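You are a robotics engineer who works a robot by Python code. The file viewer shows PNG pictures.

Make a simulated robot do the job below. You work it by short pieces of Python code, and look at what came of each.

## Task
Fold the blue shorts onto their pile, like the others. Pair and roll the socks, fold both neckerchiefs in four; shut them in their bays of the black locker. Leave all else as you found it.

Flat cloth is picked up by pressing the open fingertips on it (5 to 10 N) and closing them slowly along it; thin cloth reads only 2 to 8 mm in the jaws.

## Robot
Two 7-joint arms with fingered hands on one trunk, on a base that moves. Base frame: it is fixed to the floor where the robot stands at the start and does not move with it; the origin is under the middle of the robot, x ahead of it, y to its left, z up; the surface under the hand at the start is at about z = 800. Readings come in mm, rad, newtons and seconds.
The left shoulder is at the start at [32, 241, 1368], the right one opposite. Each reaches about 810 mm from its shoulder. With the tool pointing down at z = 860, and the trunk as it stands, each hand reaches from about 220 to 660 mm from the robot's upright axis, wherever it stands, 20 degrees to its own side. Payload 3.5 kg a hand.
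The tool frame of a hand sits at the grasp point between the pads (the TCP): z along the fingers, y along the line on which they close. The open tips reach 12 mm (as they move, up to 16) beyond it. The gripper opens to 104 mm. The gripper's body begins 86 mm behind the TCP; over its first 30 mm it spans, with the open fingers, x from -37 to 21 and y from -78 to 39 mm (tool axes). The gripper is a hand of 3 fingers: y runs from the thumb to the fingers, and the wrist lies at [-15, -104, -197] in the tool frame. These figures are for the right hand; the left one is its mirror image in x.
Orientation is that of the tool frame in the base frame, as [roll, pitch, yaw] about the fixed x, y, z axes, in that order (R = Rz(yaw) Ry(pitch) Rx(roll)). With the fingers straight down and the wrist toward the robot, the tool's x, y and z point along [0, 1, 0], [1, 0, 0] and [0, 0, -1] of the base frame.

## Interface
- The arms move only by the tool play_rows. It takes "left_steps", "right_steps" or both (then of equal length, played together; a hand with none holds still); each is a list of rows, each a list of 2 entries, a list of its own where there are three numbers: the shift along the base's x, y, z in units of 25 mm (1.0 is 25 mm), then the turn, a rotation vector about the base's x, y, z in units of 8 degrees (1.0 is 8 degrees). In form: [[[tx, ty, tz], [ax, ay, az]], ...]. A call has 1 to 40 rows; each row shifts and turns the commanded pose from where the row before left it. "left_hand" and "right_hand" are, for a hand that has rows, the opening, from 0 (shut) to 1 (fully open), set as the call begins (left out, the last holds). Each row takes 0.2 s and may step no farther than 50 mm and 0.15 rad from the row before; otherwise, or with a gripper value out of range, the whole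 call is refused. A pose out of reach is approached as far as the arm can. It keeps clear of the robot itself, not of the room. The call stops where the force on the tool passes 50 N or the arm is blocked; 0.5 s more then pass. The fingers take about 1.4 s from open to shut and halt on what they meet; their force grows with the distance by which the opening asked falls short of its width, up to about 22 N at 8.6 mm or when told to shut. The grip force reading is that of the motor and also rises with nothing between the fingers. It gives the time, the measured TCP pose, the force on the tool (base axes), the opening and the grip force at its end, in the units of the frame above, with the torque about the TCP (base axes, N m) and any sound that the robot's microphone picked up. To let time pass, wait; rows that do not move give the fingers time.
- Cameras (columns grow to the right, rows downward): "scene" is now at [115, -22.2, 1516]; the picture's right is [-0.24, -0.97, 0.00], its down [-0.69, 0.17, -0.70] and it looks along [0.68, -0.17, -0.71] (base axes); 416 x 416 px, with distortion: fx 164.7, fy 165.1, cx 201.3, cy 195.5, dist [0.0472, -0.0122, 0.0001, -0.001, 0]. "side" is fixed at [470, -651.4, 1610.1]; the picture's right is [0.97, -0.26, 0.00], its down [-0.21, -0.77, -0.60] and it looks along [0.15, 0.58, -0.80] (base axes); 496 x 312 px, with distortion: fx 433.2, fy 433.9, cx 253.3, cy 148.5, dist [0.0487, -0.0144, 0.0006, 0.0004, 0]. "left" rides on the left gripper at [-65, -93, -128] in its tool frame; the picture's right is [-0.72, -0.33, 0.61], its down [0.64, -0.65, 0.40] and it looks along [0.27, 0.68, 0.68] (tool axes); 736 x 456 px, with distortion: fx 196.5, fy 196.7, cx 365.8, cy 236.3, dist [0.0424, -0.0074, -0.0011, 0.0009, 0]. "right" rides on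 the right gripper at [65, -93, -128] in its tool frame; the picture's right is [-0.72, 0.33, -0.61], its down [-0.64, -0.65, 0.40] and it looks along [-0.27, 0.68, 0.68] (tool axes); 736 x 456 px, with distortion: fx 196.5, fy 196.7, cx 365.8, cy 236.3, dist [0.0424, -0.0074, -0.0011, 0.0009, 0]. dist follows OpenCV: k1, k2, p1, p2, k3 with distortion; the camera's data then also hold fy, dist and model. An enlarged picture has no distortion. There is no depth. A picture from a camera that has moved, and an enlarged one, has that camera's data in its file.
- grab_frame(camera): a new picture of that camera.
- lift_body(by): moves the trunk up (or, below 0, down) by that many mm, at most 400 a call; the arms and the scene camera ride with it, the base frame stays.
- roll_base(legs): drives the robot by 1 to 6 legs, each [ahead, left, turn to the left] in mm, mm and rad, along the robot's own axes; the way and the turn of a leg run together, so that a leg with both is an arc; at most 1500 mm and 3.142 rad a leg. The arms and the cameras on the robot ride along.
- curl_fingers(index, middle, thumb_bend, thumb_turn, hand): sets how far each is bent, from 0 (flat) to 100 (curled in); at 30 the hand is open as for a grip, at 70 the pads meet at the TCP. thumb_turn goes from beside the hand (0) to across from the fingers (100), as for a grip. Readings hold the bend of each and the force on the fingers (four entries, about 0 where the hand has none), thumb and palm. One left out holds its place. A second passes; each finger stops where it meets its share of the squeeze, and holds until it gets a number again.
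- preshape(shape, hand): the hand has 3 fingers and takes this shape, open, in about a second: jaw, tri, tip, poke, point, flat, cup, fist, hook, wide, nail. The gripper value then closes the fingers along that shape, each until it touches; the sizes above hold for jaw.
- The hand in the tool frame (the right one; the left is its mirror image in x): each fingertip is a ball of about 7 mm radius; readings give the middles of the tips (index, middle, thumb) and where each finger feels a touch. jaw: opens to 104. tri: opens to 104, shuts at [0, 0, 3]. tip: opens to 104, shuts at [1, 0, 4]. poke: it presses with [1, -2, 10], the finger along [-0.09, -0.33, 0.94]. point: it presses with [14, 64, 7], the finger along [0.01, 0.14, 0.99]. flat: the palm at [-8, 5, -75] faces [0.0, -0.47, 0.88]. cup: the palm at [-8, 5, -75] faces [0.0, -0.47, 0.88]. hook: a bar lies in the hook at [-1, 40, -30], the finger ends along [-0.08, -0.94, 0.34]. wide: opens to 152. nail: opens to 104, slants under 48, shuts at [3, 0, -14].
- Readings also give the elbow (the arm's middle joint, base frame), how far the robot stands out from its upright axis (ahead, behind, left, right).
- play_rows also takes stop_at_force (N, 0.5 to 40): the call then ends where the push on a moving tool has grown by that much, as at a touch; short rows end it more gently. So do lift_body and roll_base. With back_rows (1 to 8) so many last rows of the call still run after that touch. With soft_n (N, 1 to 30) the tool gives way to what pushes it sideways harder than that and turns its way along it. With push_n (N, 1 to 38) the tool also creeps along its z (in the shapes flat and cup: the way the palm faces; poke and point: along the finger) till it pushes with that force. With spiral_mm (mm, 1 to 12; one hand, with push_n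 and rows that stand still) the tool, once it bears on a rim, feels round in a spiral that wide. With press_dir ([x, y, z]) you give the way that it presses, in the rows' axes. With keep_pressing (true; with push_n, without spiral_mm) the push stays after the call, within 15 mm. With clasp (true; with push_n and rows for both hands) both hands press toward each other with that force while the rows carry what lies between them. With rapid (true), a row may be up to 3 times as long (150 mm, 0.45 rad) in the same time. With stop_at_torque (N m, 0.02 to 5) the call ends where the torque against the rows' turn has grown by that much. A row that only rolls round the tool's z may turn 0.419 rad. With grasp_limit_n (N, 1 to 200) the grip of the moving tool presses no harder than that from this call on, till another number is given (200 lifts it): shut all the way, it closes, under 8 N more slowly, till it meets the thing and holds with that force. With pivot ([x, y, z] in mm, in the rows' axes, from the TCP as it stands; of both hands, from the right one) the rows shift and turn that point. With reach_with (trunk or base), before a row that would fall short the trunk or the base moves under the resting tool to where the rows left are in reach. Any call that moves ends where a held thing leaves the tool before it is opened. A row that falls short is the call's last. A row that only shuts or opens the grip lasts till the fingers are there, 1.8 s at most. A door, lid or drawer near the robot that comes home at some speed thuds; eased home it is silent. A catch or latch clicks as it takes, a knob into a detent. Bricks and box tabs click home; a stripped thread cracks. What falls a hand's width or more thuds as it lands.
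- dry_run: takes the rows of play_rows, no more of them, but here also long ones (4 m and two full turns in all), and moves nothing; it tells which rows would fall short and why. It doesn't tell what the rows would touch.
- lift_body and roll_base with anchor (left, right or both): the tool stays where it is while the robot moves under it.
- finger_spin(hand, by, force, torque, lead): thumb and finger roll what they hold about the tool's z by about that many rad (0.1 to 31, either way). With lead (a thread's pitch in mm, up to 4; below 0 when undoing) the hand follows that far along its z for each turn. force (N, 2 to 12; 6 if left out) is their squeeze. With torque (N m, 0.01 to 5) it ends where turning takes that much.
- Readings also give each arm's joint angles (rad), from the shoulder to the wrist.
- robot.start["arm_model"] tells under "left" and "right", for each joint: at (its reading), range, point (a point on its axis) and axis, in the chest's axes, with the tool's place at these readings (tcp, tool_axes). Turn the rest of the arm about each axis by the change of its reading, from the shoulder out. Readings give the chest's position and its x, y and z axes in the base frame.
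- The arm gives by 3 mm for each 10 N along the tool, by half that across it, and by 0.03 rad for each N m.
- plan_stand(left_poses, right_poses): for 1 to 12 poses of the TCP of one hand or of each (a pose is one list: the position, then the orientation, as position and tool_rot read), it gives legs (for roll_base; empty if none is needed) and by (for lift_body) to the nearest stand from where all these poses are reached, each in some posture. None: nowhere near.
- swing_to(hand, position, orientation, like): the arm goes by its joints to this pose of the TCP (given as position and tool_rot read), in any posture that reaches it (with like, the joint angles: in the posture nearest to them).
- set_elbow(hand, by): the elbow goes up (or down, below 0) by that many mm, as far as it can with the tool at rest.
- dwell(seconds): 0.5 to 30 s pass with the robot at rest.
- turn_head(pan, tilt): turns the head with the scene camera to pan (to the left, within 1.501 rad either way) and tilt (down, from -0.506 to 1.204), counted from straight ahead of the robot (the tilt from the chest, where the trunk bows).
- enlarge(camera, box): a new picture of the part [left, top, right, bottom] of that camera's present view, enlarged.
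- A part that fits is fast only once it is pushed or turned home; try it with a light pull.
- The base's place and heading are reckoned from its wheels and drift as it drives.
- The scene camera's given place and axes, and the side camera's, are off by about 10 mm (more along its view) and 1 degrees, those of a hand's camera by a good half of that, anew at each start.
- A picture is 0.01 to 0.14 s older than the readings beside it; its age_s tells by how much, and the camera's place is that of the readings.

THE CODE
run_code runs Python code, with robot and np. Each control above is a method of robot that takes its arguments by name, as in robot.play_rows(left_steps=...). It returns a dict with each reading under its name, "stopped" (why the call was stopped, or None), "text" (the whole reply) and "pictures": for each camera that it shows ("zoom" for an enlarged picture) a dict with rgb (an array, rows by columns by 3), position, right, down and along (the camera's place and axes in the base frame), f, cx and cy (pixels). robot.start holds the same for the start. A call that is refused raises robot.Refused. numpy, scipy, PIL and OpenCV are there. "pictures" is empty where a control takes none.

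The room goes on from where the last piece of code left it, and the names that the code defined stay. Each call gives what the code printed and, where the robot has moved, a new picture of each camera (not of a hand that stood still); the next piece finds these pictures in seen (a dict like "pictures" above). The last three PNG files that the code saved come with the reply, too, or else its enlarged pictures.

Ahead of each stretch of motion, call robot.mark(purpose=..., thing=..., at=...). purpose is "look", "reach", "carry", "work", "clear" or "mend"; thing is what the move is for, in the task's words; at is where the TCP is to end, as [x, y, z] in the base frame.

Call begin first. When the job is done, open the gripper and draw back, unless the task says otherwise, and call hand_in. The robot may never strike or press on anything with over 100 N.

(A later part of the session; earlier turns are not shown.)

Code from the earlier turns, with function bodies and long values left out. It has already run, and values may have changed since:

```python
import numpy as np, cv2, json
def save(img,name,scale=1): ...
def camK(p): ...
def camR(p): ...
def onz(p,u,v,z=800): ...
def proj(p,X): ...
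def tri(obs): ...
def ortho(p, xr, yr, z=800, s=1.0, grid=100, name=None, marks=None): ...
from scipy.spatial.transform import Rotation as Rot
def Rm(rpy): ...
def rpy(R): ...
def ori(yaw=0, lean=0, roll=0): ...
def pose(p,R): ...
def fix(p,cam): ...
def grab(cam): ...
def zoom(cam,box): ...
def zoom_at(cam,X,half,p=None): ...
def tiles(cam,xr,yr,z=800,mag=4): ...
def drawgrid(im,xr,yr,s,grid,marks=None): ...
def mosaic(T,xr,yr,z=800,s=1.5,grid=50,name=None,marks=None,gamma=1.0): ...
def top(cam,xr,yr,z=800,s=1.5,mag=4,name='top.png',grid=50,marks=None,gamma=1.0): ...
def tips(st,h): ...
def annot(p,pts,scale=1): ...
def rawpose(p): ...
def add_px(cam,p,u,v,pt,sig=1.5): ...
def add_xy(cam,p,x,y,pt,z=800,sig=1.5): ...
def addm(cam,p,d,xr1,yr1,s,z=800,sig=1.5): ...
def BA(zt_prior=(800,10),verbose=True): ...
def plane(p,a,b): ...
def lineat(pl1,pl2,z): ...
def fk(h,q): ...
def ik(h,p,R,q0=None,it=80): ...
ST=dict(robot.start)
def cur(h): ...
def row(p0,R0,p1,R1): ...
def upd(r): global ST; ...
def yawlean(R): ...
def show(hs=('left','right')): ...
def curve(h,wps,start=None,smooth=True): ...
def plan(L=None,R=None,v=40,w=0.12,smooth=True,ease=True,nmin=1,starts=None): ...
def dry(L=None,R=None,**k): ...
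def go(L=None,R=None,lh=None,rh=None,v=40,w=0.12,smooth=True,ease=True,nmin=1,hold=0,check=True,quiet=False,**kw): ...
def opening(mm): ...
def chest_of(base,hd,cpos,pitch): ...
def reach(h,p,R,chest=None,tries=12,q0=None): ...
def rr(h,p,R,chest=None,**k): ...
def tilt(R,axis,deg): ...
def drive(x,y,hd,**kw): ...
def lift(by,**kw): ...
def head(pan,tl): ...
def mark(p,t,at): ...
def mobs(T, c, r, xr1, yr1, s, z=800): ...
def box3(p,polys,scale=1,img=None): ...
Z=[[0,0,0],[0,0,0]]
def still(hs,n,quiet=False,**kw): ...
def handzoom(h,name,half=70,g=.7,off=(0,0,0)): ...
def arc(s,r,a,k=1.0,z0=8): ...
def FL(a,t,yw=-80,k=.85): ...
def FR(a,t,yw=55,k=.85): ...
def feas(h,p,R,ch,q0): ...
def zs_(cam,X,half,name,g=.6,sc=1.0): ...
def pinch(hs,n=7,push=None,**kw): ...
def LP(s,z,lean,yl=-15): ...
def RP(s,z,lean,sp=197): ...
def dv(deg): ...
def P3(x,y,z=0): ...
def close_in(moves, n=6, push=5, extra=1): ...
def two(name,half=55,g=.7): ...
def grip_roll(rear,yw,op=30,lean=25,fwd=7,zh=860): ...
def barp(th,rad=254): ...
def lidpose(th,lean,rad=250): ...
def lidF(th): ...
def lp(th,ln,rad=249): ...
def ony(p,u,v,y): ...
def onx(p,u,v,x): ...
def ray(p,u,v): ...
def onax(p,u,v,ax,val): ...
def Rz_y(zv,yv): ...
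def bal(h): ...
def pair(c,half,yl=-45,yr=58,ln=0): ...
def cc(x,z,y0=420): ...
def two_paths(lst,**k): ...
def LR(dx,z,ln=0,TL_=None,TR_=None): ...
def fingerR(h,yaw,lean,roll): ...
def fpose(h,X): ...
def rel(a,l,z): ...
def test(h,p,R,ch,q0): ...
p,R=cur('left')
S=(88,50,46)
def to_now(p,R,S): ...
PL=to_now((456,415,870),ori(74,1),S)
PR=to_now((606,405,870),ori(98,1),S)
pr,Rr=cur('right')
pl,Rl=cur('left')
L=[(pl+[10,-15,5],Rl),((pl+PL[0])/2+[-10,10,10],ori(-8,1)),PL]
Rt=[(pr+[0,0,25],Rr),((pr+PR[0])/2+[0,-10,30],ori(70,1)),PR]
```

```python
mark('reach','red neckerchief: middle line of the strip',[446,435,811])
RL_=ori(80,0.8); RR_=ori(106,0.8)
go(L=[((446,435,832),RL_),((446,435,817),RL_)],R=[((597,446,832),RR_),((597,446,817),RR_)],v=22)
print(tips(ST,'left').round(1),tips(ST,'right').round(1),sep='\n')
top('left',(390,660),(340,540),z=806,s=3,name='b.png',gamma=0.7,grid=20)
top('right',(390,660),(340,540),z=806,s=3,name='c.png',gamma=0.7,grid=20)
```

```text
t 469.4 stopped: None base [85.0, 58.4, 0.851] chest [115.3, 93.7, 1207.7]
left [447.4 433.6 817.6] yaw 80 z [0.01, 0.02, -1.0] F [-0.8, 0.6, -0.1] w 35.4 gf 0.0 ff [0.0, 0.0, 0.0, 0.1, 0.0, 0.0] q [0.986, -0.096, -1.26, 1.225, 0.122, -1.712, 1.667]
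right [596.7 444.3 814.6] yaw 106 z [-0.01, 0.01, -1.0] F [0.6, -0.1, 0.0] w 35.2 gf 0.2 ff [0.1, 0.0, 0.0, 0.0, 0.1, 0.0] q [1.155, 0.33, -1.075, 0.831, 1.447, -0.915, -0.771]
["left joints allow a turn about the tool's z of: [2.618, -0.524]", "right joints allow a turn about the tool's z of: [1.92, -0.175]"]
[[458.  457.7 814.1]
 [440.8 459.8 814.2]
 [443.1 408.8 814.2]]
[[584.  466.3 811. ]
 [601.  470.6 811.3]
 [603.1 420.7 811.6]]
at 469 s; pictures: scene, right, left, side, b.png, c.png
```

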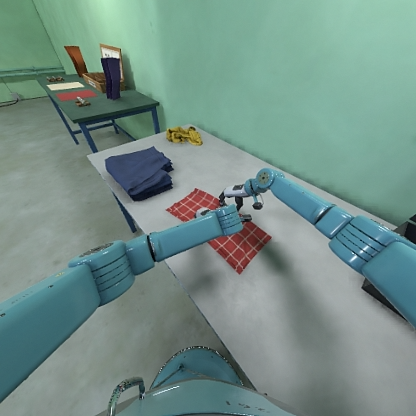

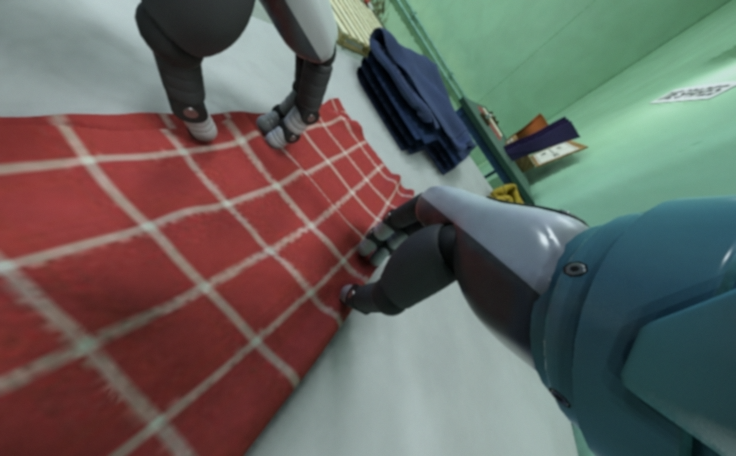

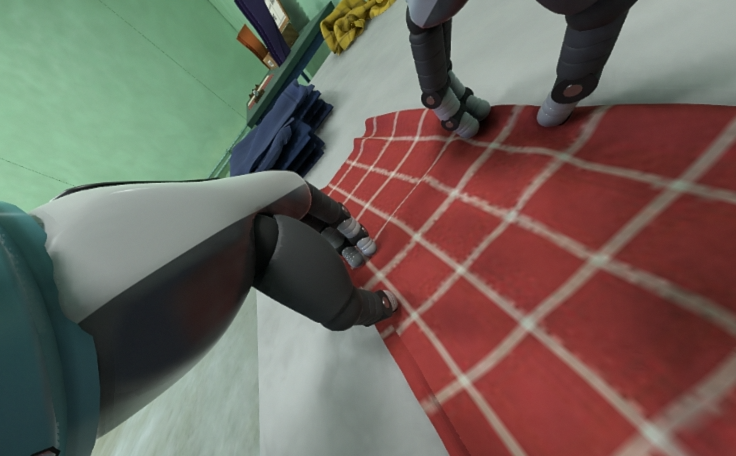

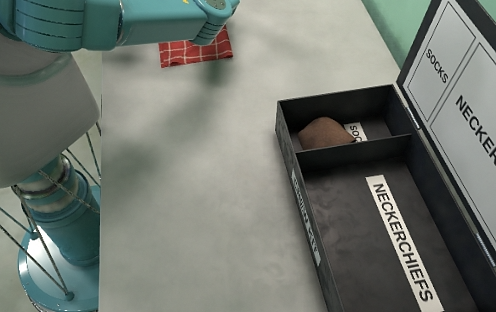

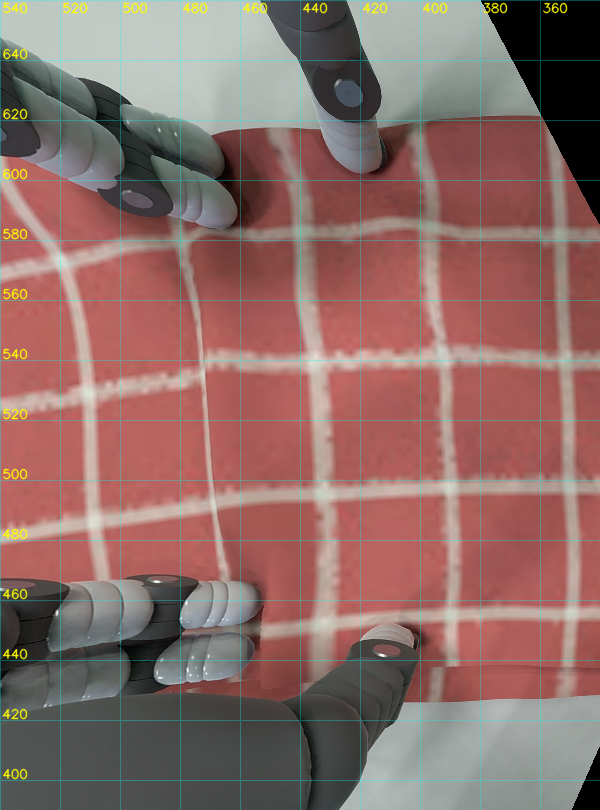

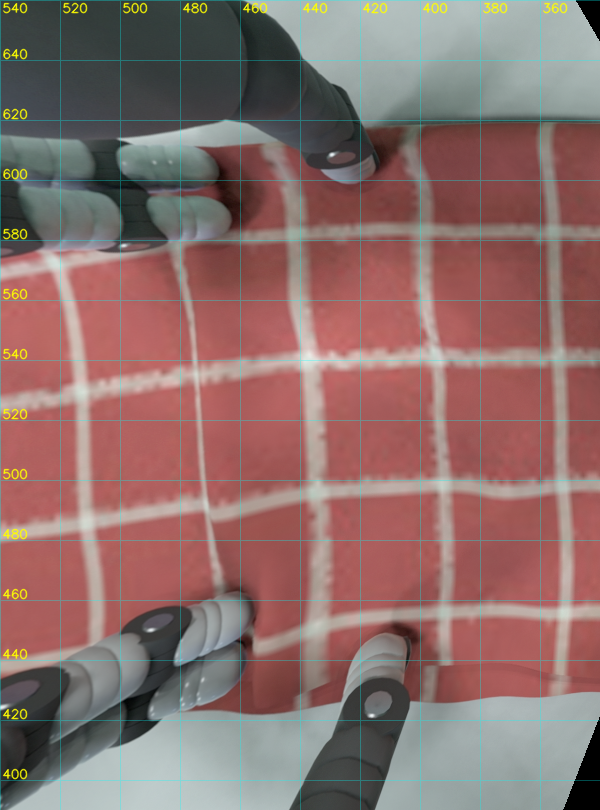

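```python
mark('work','red neckerchief: pinch the middle line',[449,434,811])
r=upd(robot.play_rows(left_steps=[[[3/25,0,-3/25],[0,0,0]]]+[Z]*5,right_steps=[Z]*6,push_n=7.5)); show(); bal('left'); bal('right')
```

```text
t 471.1 stopped: None base [85.0, 58.4, 0.851] chest [113.8, 93.2, 1206.9]
left [448.6 433.9 812. ] yaw 80 z [0.0, 0.01, -1.0] F [-2.1, 0.9, 9.3] w 34.7 gf 0.1 ff [0.1, 0.0, 0.0, 0.0, 0.0, 0.0] q [0.984, -0.11, -1.257, 1.19, 0.119, -1.688, 1.663]
right [596.7 447.1 811.5] yaw 106 z [-0.0, 0.01, -1.0] F [0.8, 0.8, 5.3] w 37.1 gf 5.5 ff [0.0, 0.0, 0.0, 0.0, 0.0, 0.1] q [1.15, 0.318, -1.07, 0.806, 1.449, -0.906, -0.791]
["left joints allow a turn about the tool's z of: [2.443, -0.524]", "right joints allow a turn about the tool's z of: [1.745, -0.175]"]
left torque about tool x 0.24 Fz 9.3 tips z [808.4 808.6 808.7] [0.1, 0.0, 0.0, 0.0, 0.0, 0.0]
right torque about tool x 0.07 Fz 5.3 tips z [807.9 808.3 809.3] [0.0, 0.0, 0.0, 0.0, 0.0, 0.1]
at 471 s; pictures: scene, right, left, side
```

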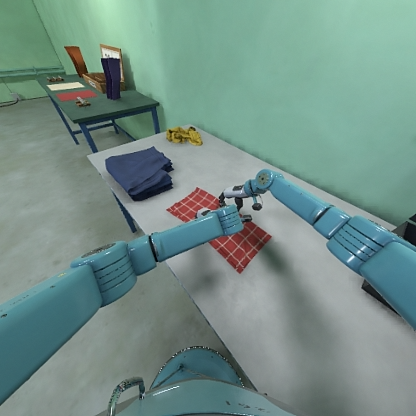

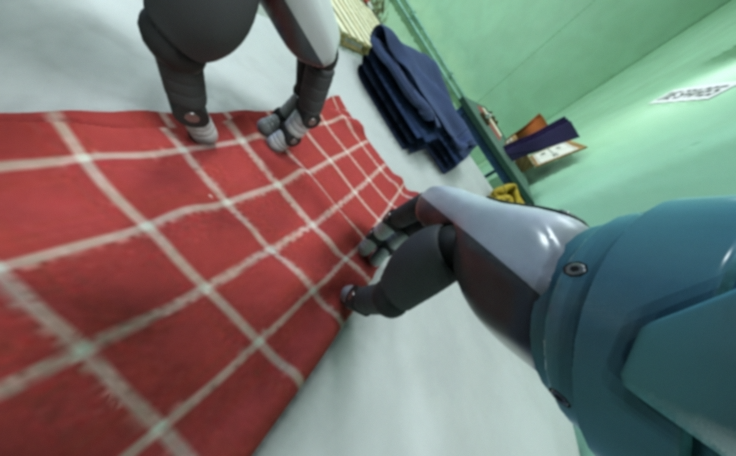

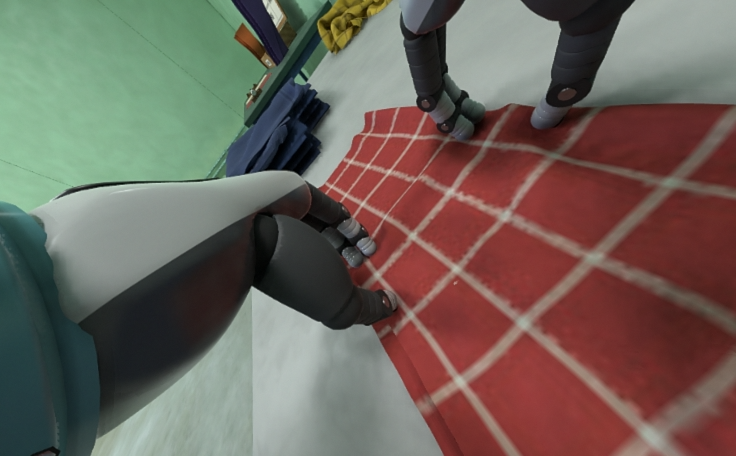

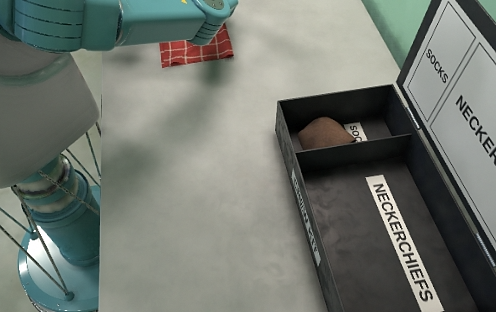

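```python
def tiprow(h,deg):
    # + : fingers go down
    R=cur(h)[1]; return [[0,0,0],list(R[:,0]*deg/8)]
# check the sign
R=cur('left')[1]; Q=Rot.from_rotvec(R[:,0]*np.radians(1)).as_matrix()@R; print((Q@[0,24,3])[2]-(R@[0,24,3])[2])
r=upd(robot.play_rows(left_steps=[tiprow('left',1.3)]+[Z]*3,right_steps=[tiprow('right',0.5)]+[Z]*3,push_n=7.5)); show(); bal('left'); bal('right')
```

```text
-0.41902015969422957
t 473.2 stopped: None base [85.0, 58.4, 0.851] chest [113.8, 93.2, 1206.9]
left [451.2 432.9 812.3] yaw 80 z [0.01, -0.0, -1.0] F [0.2, 1.4, 7.0] w 31.2 gf 2.4 ff [0.0, 0.0, 0.0, 0.0, 0.0, 0.1] q [0.984, -0.108, -1.246, 1.187, 0.129, -1.681, 1.655]
right [596.8 447.  811.5] yaw 106 z [0.0, 0.01, -1.0] F [-0.8, 0.5, 8.9] w 28.0 gf 0.3 ff [0.0, 0.1, 0.0, 0.0, 0.1, 0.1] q [1.152, 0.319, -1.077, 0.813, 1.438, -0.904, -0.778]
["left joints allow a turn about the tool's z of: [2.443, -0.524]", "right joints allow a turn about the tool's z of: [1.745, -0.175]"]
left torque about tool x -0.11 Fz 7.0 tips z [808.5 808.7 809.9] [0.0, 0.0, 0.0, 0.0, 0.0, 0.1]
right torque about tool x 0.05 Fz 8.9 tips z [808.1 807.7 808.8] [0.0, 0.1, 0.0, 0.0, 0.1, 0.1]
at 473 s; pictures: scene, right, left, side
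```

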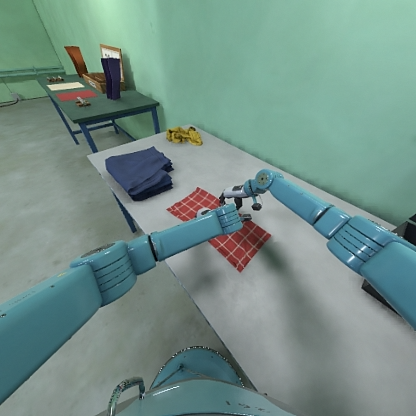

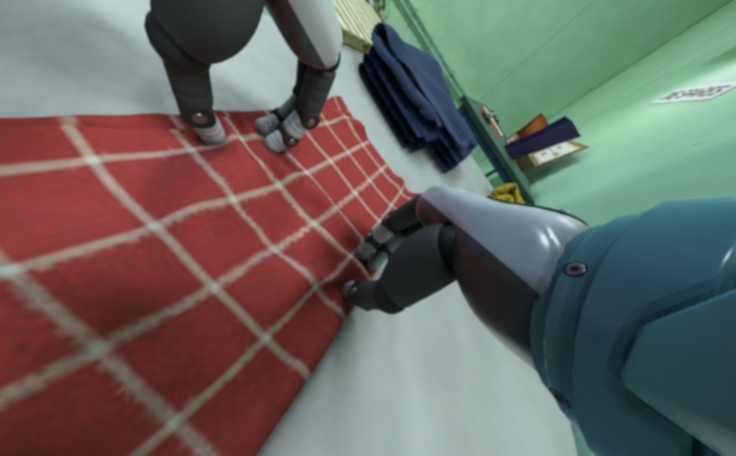

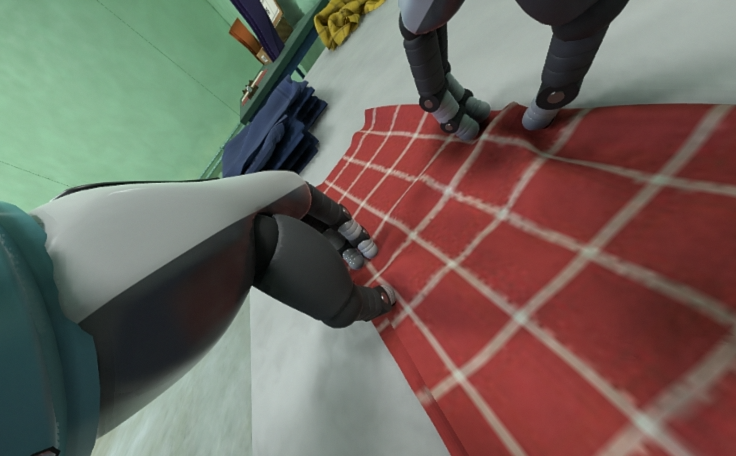

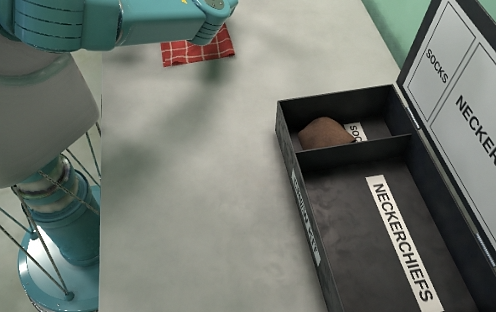

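```python
r=upd(robot.play_rows(left_steps=[tiprow('left',-0.3)]+[Z]*5,right_steps=[Z]*6,left_hand=0,right_hand=0,push_n=7.5,grasp_limit_n=7)); show()
r=still(['left','right'],3,left_hand=0,right_hand=0,push_n=5,grasp_limit_n=14)
za=zs_('right',cur('left')[0],45,'a.png',.7,1.2)
zb=zs_('left',cur('right')[0],45,'b.png',.7,1.2)
```

```text
t 475.0 stopped: None base [85.0, 58.4, 0.851] chest [114.0, 93.4, 1206.8]
left [450.4 433.6 811. ] yaw 80 z [0.01, -0.0, -1.0] F [1.4, 1.3, 5.3] w 18.7 gf 6.6 ff [0.0, 0.0, 0.1, 0.0, 0.0, 0.0] q [0.983, -0.106, -1.248, 1.189, 0.127, -1.677, 1.656]
right [597.2 447.2 811.8] yaw 106 z [0.0, 0.02, -1.0] F [-1.1, 0.2, 6.4] w 14.0 gf 7.0 ff [0.0, 0.1, 0.0, 0.0, 0.0, 0.0] q [1.148, 0.316, -1.073, 0.81, 1.442, -0.899, -0.785]
["left joints allow a turn about the tool's z of: [2.443, -0.524]", "right joints allow a turn about the tool's z of: [1.745, -0.175]"]
t 476.2 stopped: None base [85.0, 58.4, 0.851] chest [113.9, 93.3, 1206.9]
left [450.7 433.3 811.5] yaw 80 z [0.01, -0.0, -1.0] F [0.4, 0.0, 7.0] w 11.9 gf 13.8 ff [0.0, 0.0, 0.1, 0.0, 0.1, 0.0] q [0.983, -0.108, -1.248, 1.187, 0.129, -1.677, 1.656]
right [597.1 446.7 812.8] yaw 106 z [0.0, 0.02, -1.0] F [-1.8, 2.0, 4.0] w 6.6 gf 13.6 ff [0.1, 0.1, 0.1, 0.0, 0.0, 0.0] q [1.148, 0.318, -1.073, 0.812, 1.442, -0.902, -0.784]
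["left joints allow a turn about the tool's z of: [2.443, -0.524]", "right joints allow a turn about the tool's z of: [1.745, -0.175]"]
at 476 s; pictures: scene, right, left, side, a.png, b.png
```

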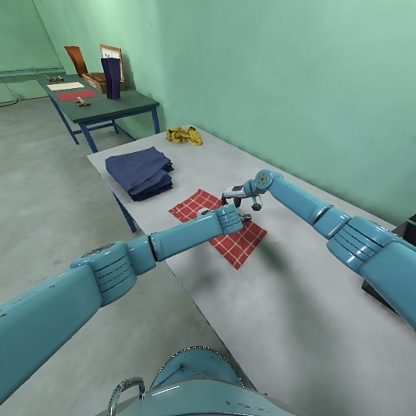

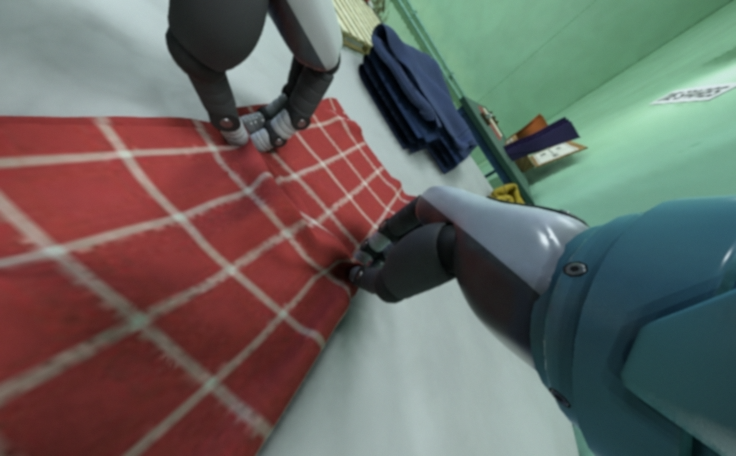

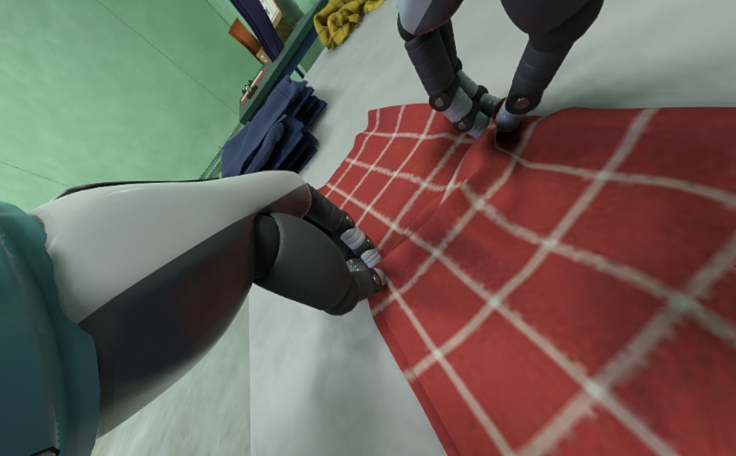

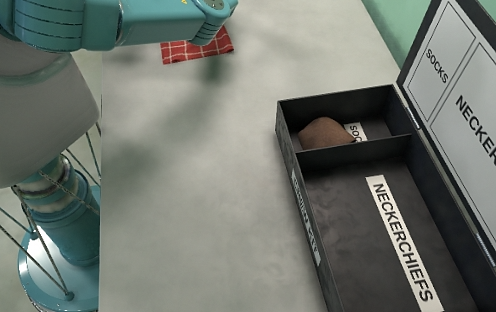

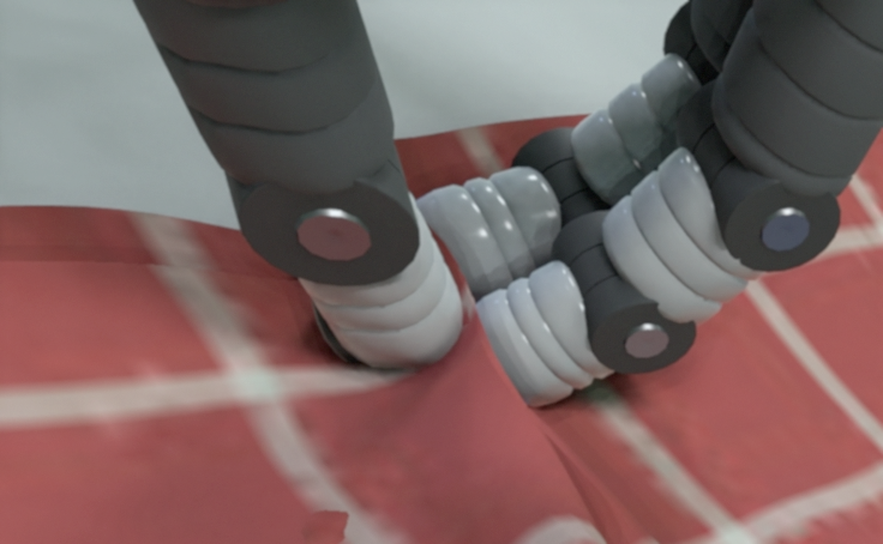

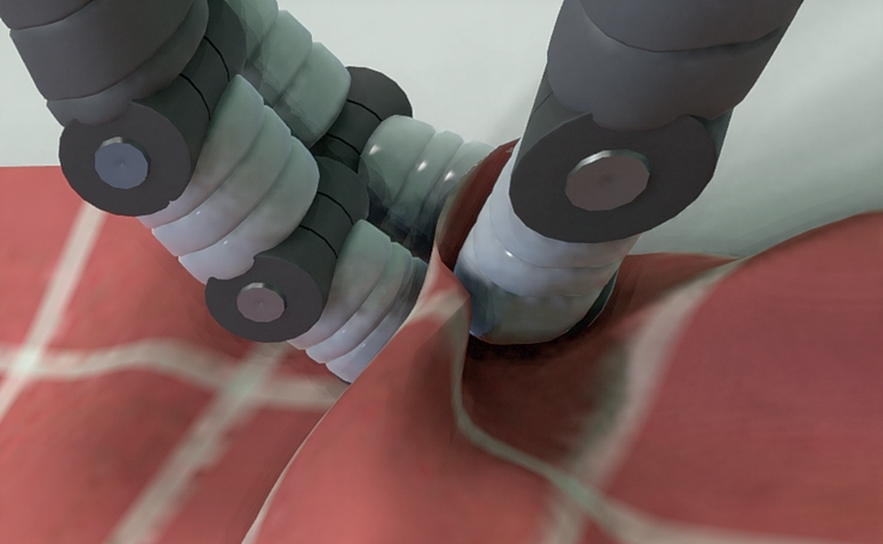

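```python
r=still(['left','right'],2,left_hand=0,right_hand=0,push_n=4,grasp_limit_n=200)
mark('work','red neckerchief: lift the strip by its middle line',[450,433,1040])
pl,Rl=cur('left'); pr,Rr=cur('right')
go(L=[(pl+[0,0,28],Rl)],R=[(pr+[0,0,28],Rr)],v=10)
za=zs_('right',cur('left')[0],70,'a.png',.7,1.2)
zb=zs_('left',cur('right')[0],70,'b.png',.7,1.2)
zc=zs_('scene',(470,430,820),130,'c.png',.7,1.8)
```

```text
t 477.3 stopped: None base [85.0, 58.4, 0.851] chest [114.1, 93.3, 1206.8]
left [450.8 432.4 813.2] yaw 80 z [0.01, -0.0, -1.0] F [2.0, -0.5, 5.5] w 5.2 gf 22.0 ff [0.0, 0.0, 0.1, 0.1, 0.0, 0.0] q [0.984, -0.108, -1.244, 1.192, 0.129, -1.682, 1.655]
right [595.  446.5 812.8] yaw 106 z [-0.0, 0.01, -1.0] F [-2.0, -0.6, 4.1] w 4.8 gf 21.4 ff [0.6, 0.1, 0.0, 0.0, 0.0, 0.1] q [1.15, 0.318, -1.073, 0.813, 1.44, -0.904, -0.782]
["left joints allow a turn about the tool's z of: [2.443, -0.524]", "right joints allow a turn about the tool's z of: [1.745, -0.175]"]
t 478.8 stopped: None base [85.0, 58.4, 0.851] chest [114.4, 93.7, 1208.8]
left [450.4 432.1 838.8] yaw 80 z [0.0, -0.0, -1.0] F [4.4, 1.4, 0.2] w 2.2 gf 22.0 ff [0.0, 0.1, 0.1, 0.0, 0.1, 0.0] q [1.107, -0.073, -1.363, 1.258, 0.302, -1.733, 1.744]
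right [597.2 444.8 837.4] yaw 106 z [-0.0, 0.01, -1.0] F [-4.9, -0.8, -0.8] w 4.3 gf 22.0 ff [0.1, 0.0, 0.1, 0.0, 0.1, 0.0] q [1.176, 0.361, -1.082, 0.909, 1.421, -0.946, -0.702]
["left joints allow a turn about the tool's z of: [2.618, -0.698]", "right joints allow a turn about the tool's z of: [1.396, -0.349]"]
at 479 s; pictures: scene, right, left, side, a.png, b.png, c.png
```

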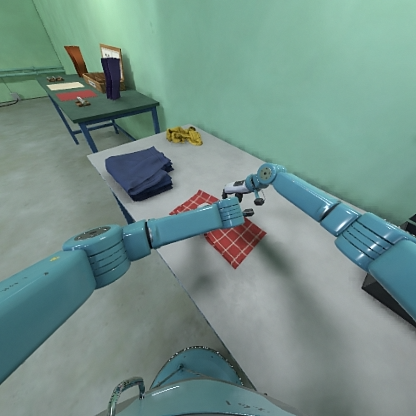

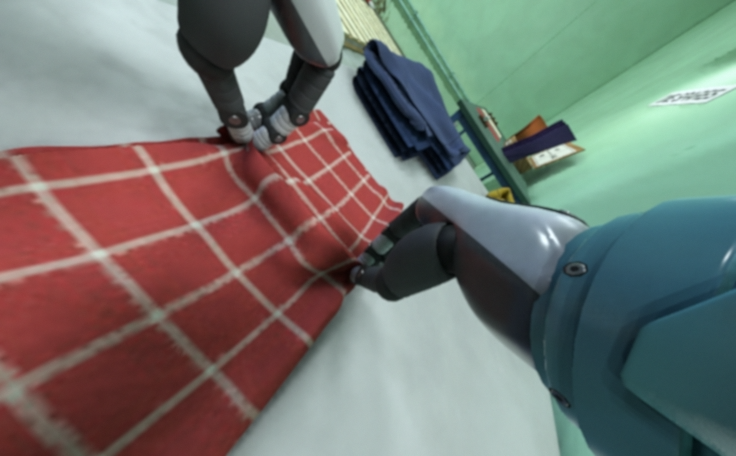

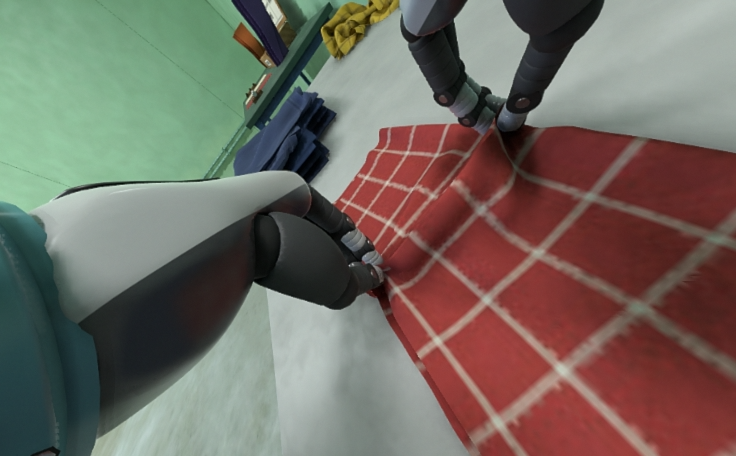

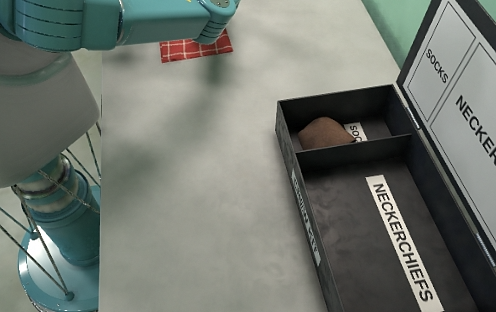

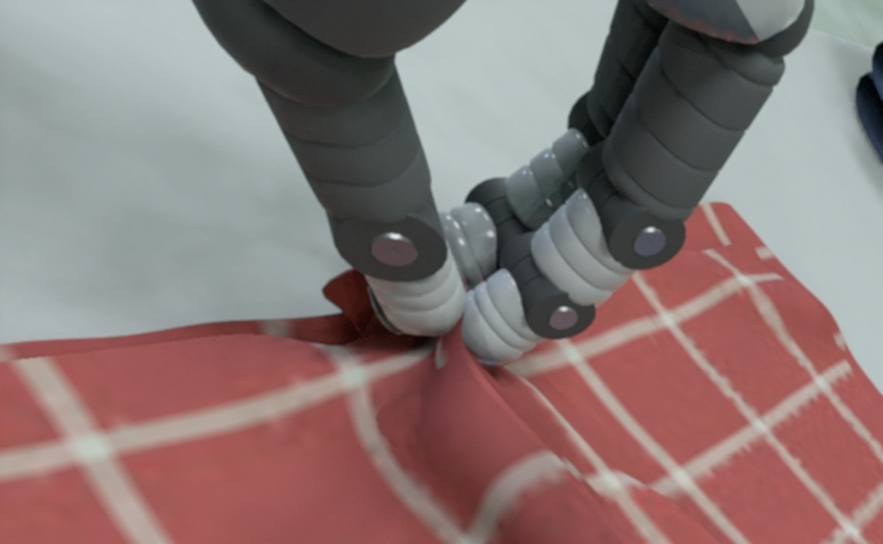

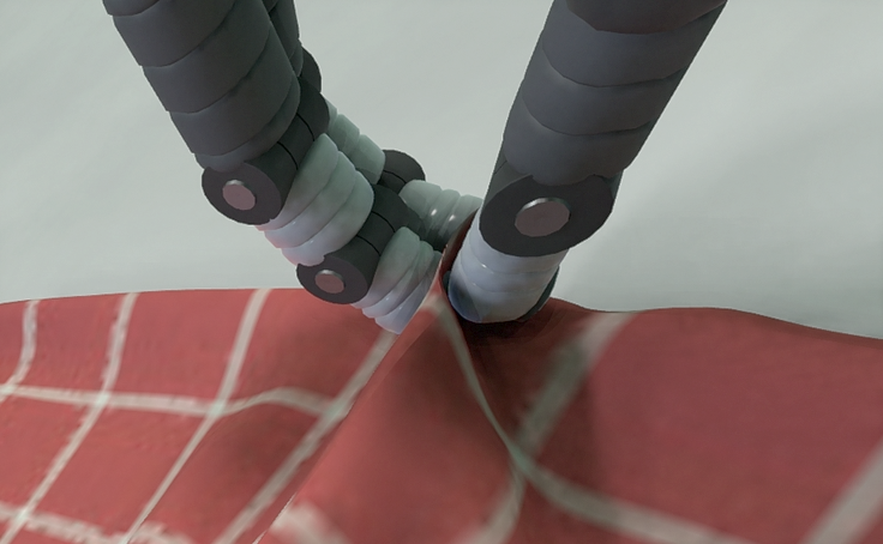

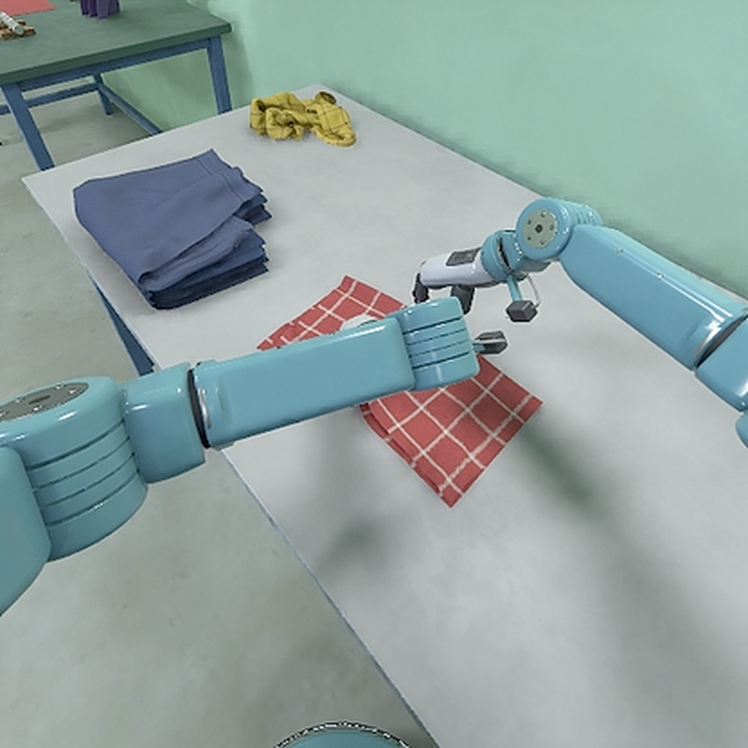

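```python
pl,Rl=cur('left'); pr,Rr=cur('right')
e=(pr-pl); e[2]=0; span0=np.linalg.norm(e); e/=span0; print(span0)
axl=np.array([e[0],e[1],0])
def lean_about(R,ax,deg): return Rot.from_rotvec(np.array(ax)*np.radians(deg)).as_matrix()@R
# lean: fingers point along +y  (rotation about +x by +deg turns -z toward +y)
print(lean_about(Rl,axl,10)[:,2])
go(L=[(pl+e*3+[0,0,8],Rl),(pl+e*3+[0,0,65],lean_about(Rl,axl,8))],R=[(pr-e*3+[0,0,9],Rr),(pr-e*3+[0,0,66],lean_about(Rr,axl,8))],v=14)
za=zs_('right',cur('left')[0]-[0,0,30],90,'a.png',.7,1.2)
zb=zs_('left',cur('left')[0]-[0,0,30],80,'b.png',.7,1.2)
zc=zs_('scene',(470,430,850),130,'c.png',.7,1.8)
```

```text
147.3483287994812
[-0.   0.2 -1. ]
t 481.1 stopped: None base [85.0, 58.4, 0.851] chest [114.3, 93.6, 1208.8]
left [451.9 434.2 902.9] yaw 80 z [-0.01, 0.13, -0.99] F [0.5, -0.3, 0.6] w 2.2 gf 22.1 ff [0.0, 0.0, 0.0, 0.1, 0.1, 0.2] q [1.323, -0.087, -1.525, 1.347, 0.468, -1.868, 1.852]
right [595.1 444.8 902.5] yaw 106 z [-0.01, 0.14, -0.99] F [-0.4, 0.3, 0.2] w 4.3 gf 21.6 ff [0.0, 0.0, 0.0, 0.0, 0.0, 0.0] q [1.175, 0.499, -1.025, 1.18, 1.428, -0.93, -0.592]
["left joints allow a turn about the tool's z of: [2.793, -0.698]", "right joints allow a turn about the tool's z of: [1.222, -0.524]"]
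at 482 s; pictures: scene, right, left, side, a.png, b.png, c.png
```

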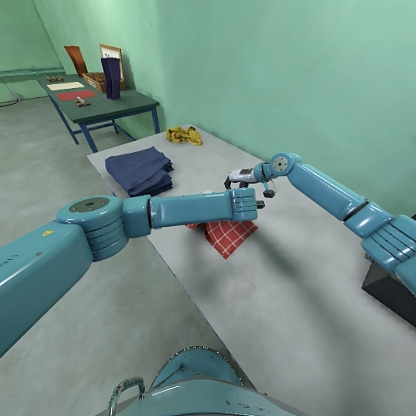

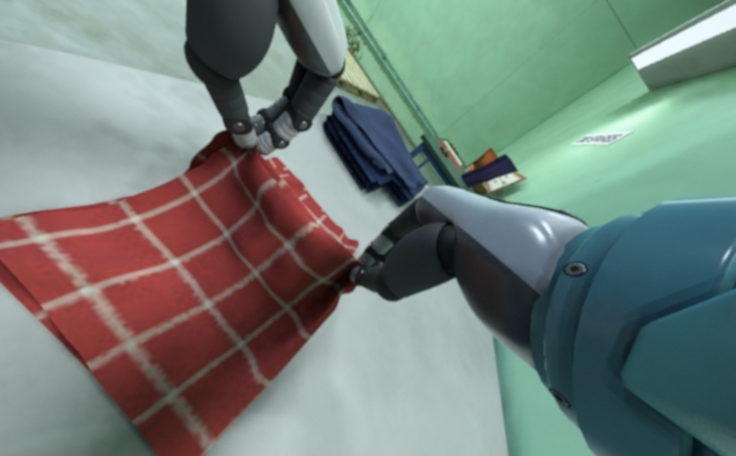

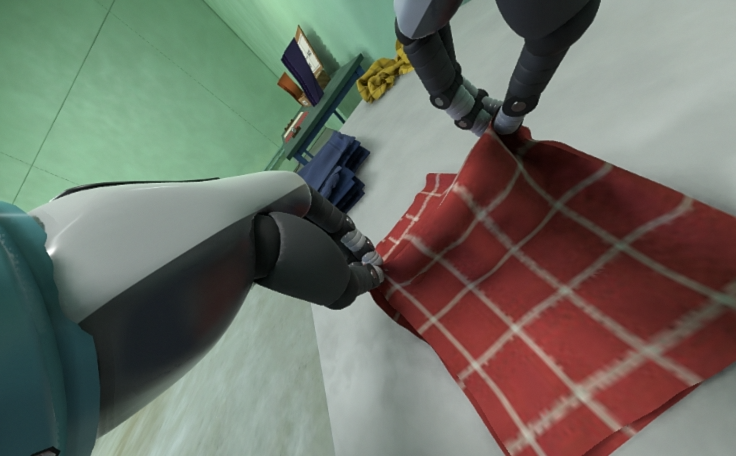

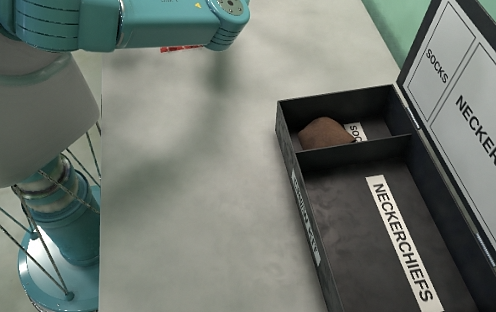

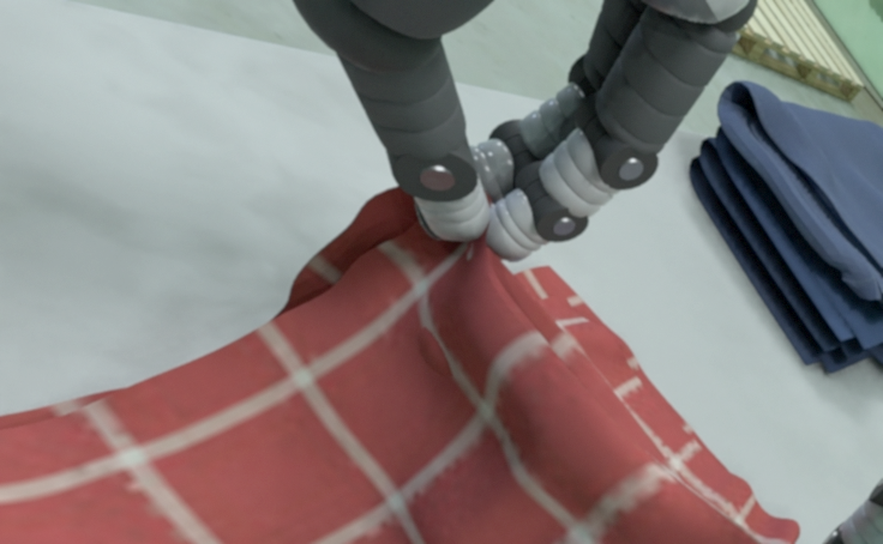

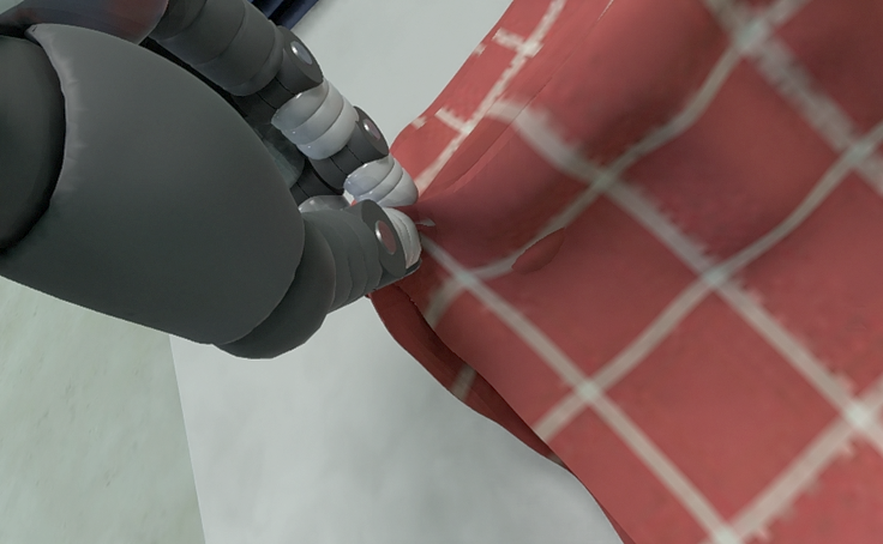

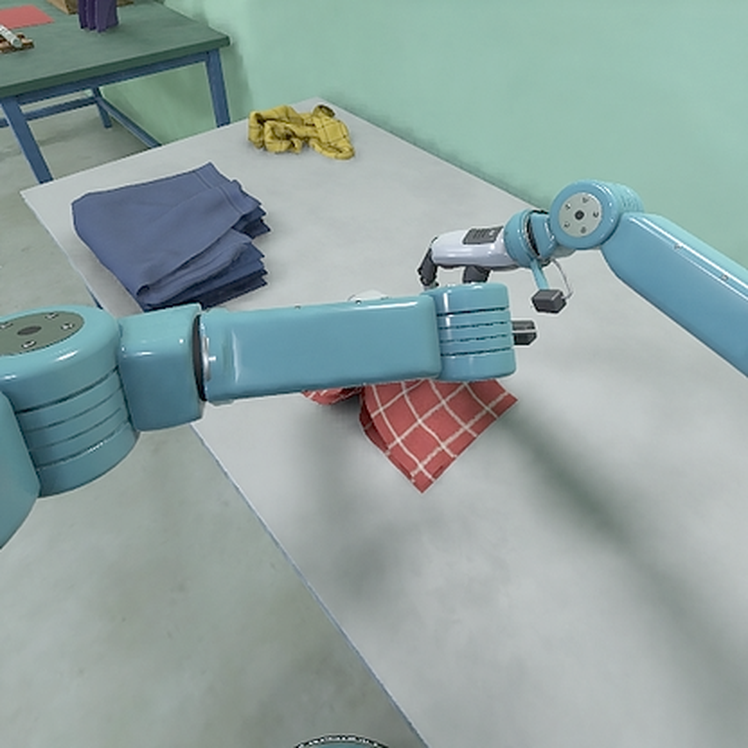

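```python
def pk(c,psi,ln,half=None,toe=None):
    half=PK['half'] if half is None else half; toe=toe or PK['toe']
    a=np.radians(psi); l=np.array([-np.sin(a),np.cos(a),0]); c=np.array(c,float)
    return (c+l*half,lean_about(ori(psi+toe[0],0),-l,ln)),(c-l*half,lean_about(ori(psi+toe[1],0),-l,ln))
def pks(lst):
    a=[pk(*x) for x in lst]; return [x[0] for x in a],[x[1] for x in a]
def relp(a,l,z):
    bx,by,bh=ST['robot x, y, heading']; return np.array([bx+a*np.cos(bh)-l*np.sin(bh),by+a*np.sin(bh)+l*np.cos(bh),z])
pl,Rl=cur('left'); pr,Rr=cur('right'); c0=(pl+pr)/2
PK=dict(half=np.linalg.norm(pl-pr)/2,toe=(-14,12)); print(PK,c0)
t=pk(c0,94.2,8); print(t[0][0]-pl,np.degrees(Rot.from_matrix(t[0][1]@Rl.T).magnitude()),t[1][0]-pr,np.degrees(Rot.from_matrix(t[1][1]@Rr.T).magnitude()))
hd=np.degrees(ST['robot x, y, heading'][2])
print(relp(600,0,1130))
L,Rt=pks([(c0+[0,0,60],94,22),(c0+[0,0,125],92,35),(c0+[-10,25,185],74,45),(relp(610,0,1135),hd,50)])
dry(L,Rt,v=25,w=.08)
```

```text
{'half': np.float64(71.79616981427354), 'toe': (-14, 12)} [523.5 439.5 902.7]
[-0.   0.  -0.2] 0.4324778620914177 [ 0.  -0.   0.2] 0.30474574168047236
[ 480.5  509.6 1130. ]
18 rows: every row is in reach
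at 482 s; pictures: scene, side
```

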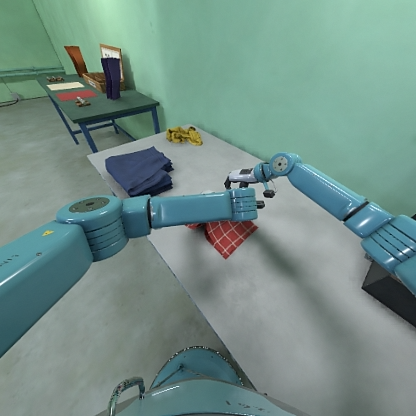

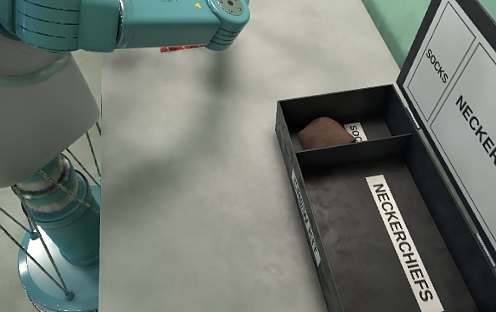

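```python
mark('carry','red neckerchief, folded in four',relp(610,0,1135))
PK['half']=71.0
L,Rt=pks([(c0+[0,0,60],94,22),(c0+[0,0,125],92,35),(c0+[-10,25,185],74,45),(relp(610,0,1135),hd,50)])
go(L,Rt,v=22,w=.07)
c=relp(610,0,1040)
zc=zs_('scene',c,150,'c.png',.7,1.8)
p=grab('left'); save(255*(p['rgb']/255)**.7,'a.png',1.3)
p=grab('right'); save(255*(p['rgb']/255)**.7,'b.png',1.3)
```

```text
t 486.0 stopped: None base [85.0, 58.4, 0.851] chest [114.5, 92.1, 1209.4]
left [ 433.4  562.9 1135.1] yaw 28 z [0.5, 0.58, -0.64] F [0.8, -0.7, -0.6] w 2.3 gf 22.0 ff [0.0, 0.1, 0.0, 0.1, 0.1, 0.1] q [2.028, 0.508, -2.025, 2.033, 0.098, -1.292, 1.763]
right [ 541.8  470.7 1135.1] yaw 67 z [0.51, 0.58, -0.64] F [-0.5, 0.3, -0.9] w 4.4 gf 22.0 ff [0.0, 0.1, 0.0, 0.1, 0.1, 0.0] q [0.862, 0.204, -0.66, 2.023, -0.227, -1.21, 0.511]
["left joints allow a turn about the tool's z of: [1.396, -1.745]", "right joints allow a turn about the tool's z of: [1.047, -4.363]"]
at 487 s; pictures: scene, right, left, side, c.png, a.png, b.png
```

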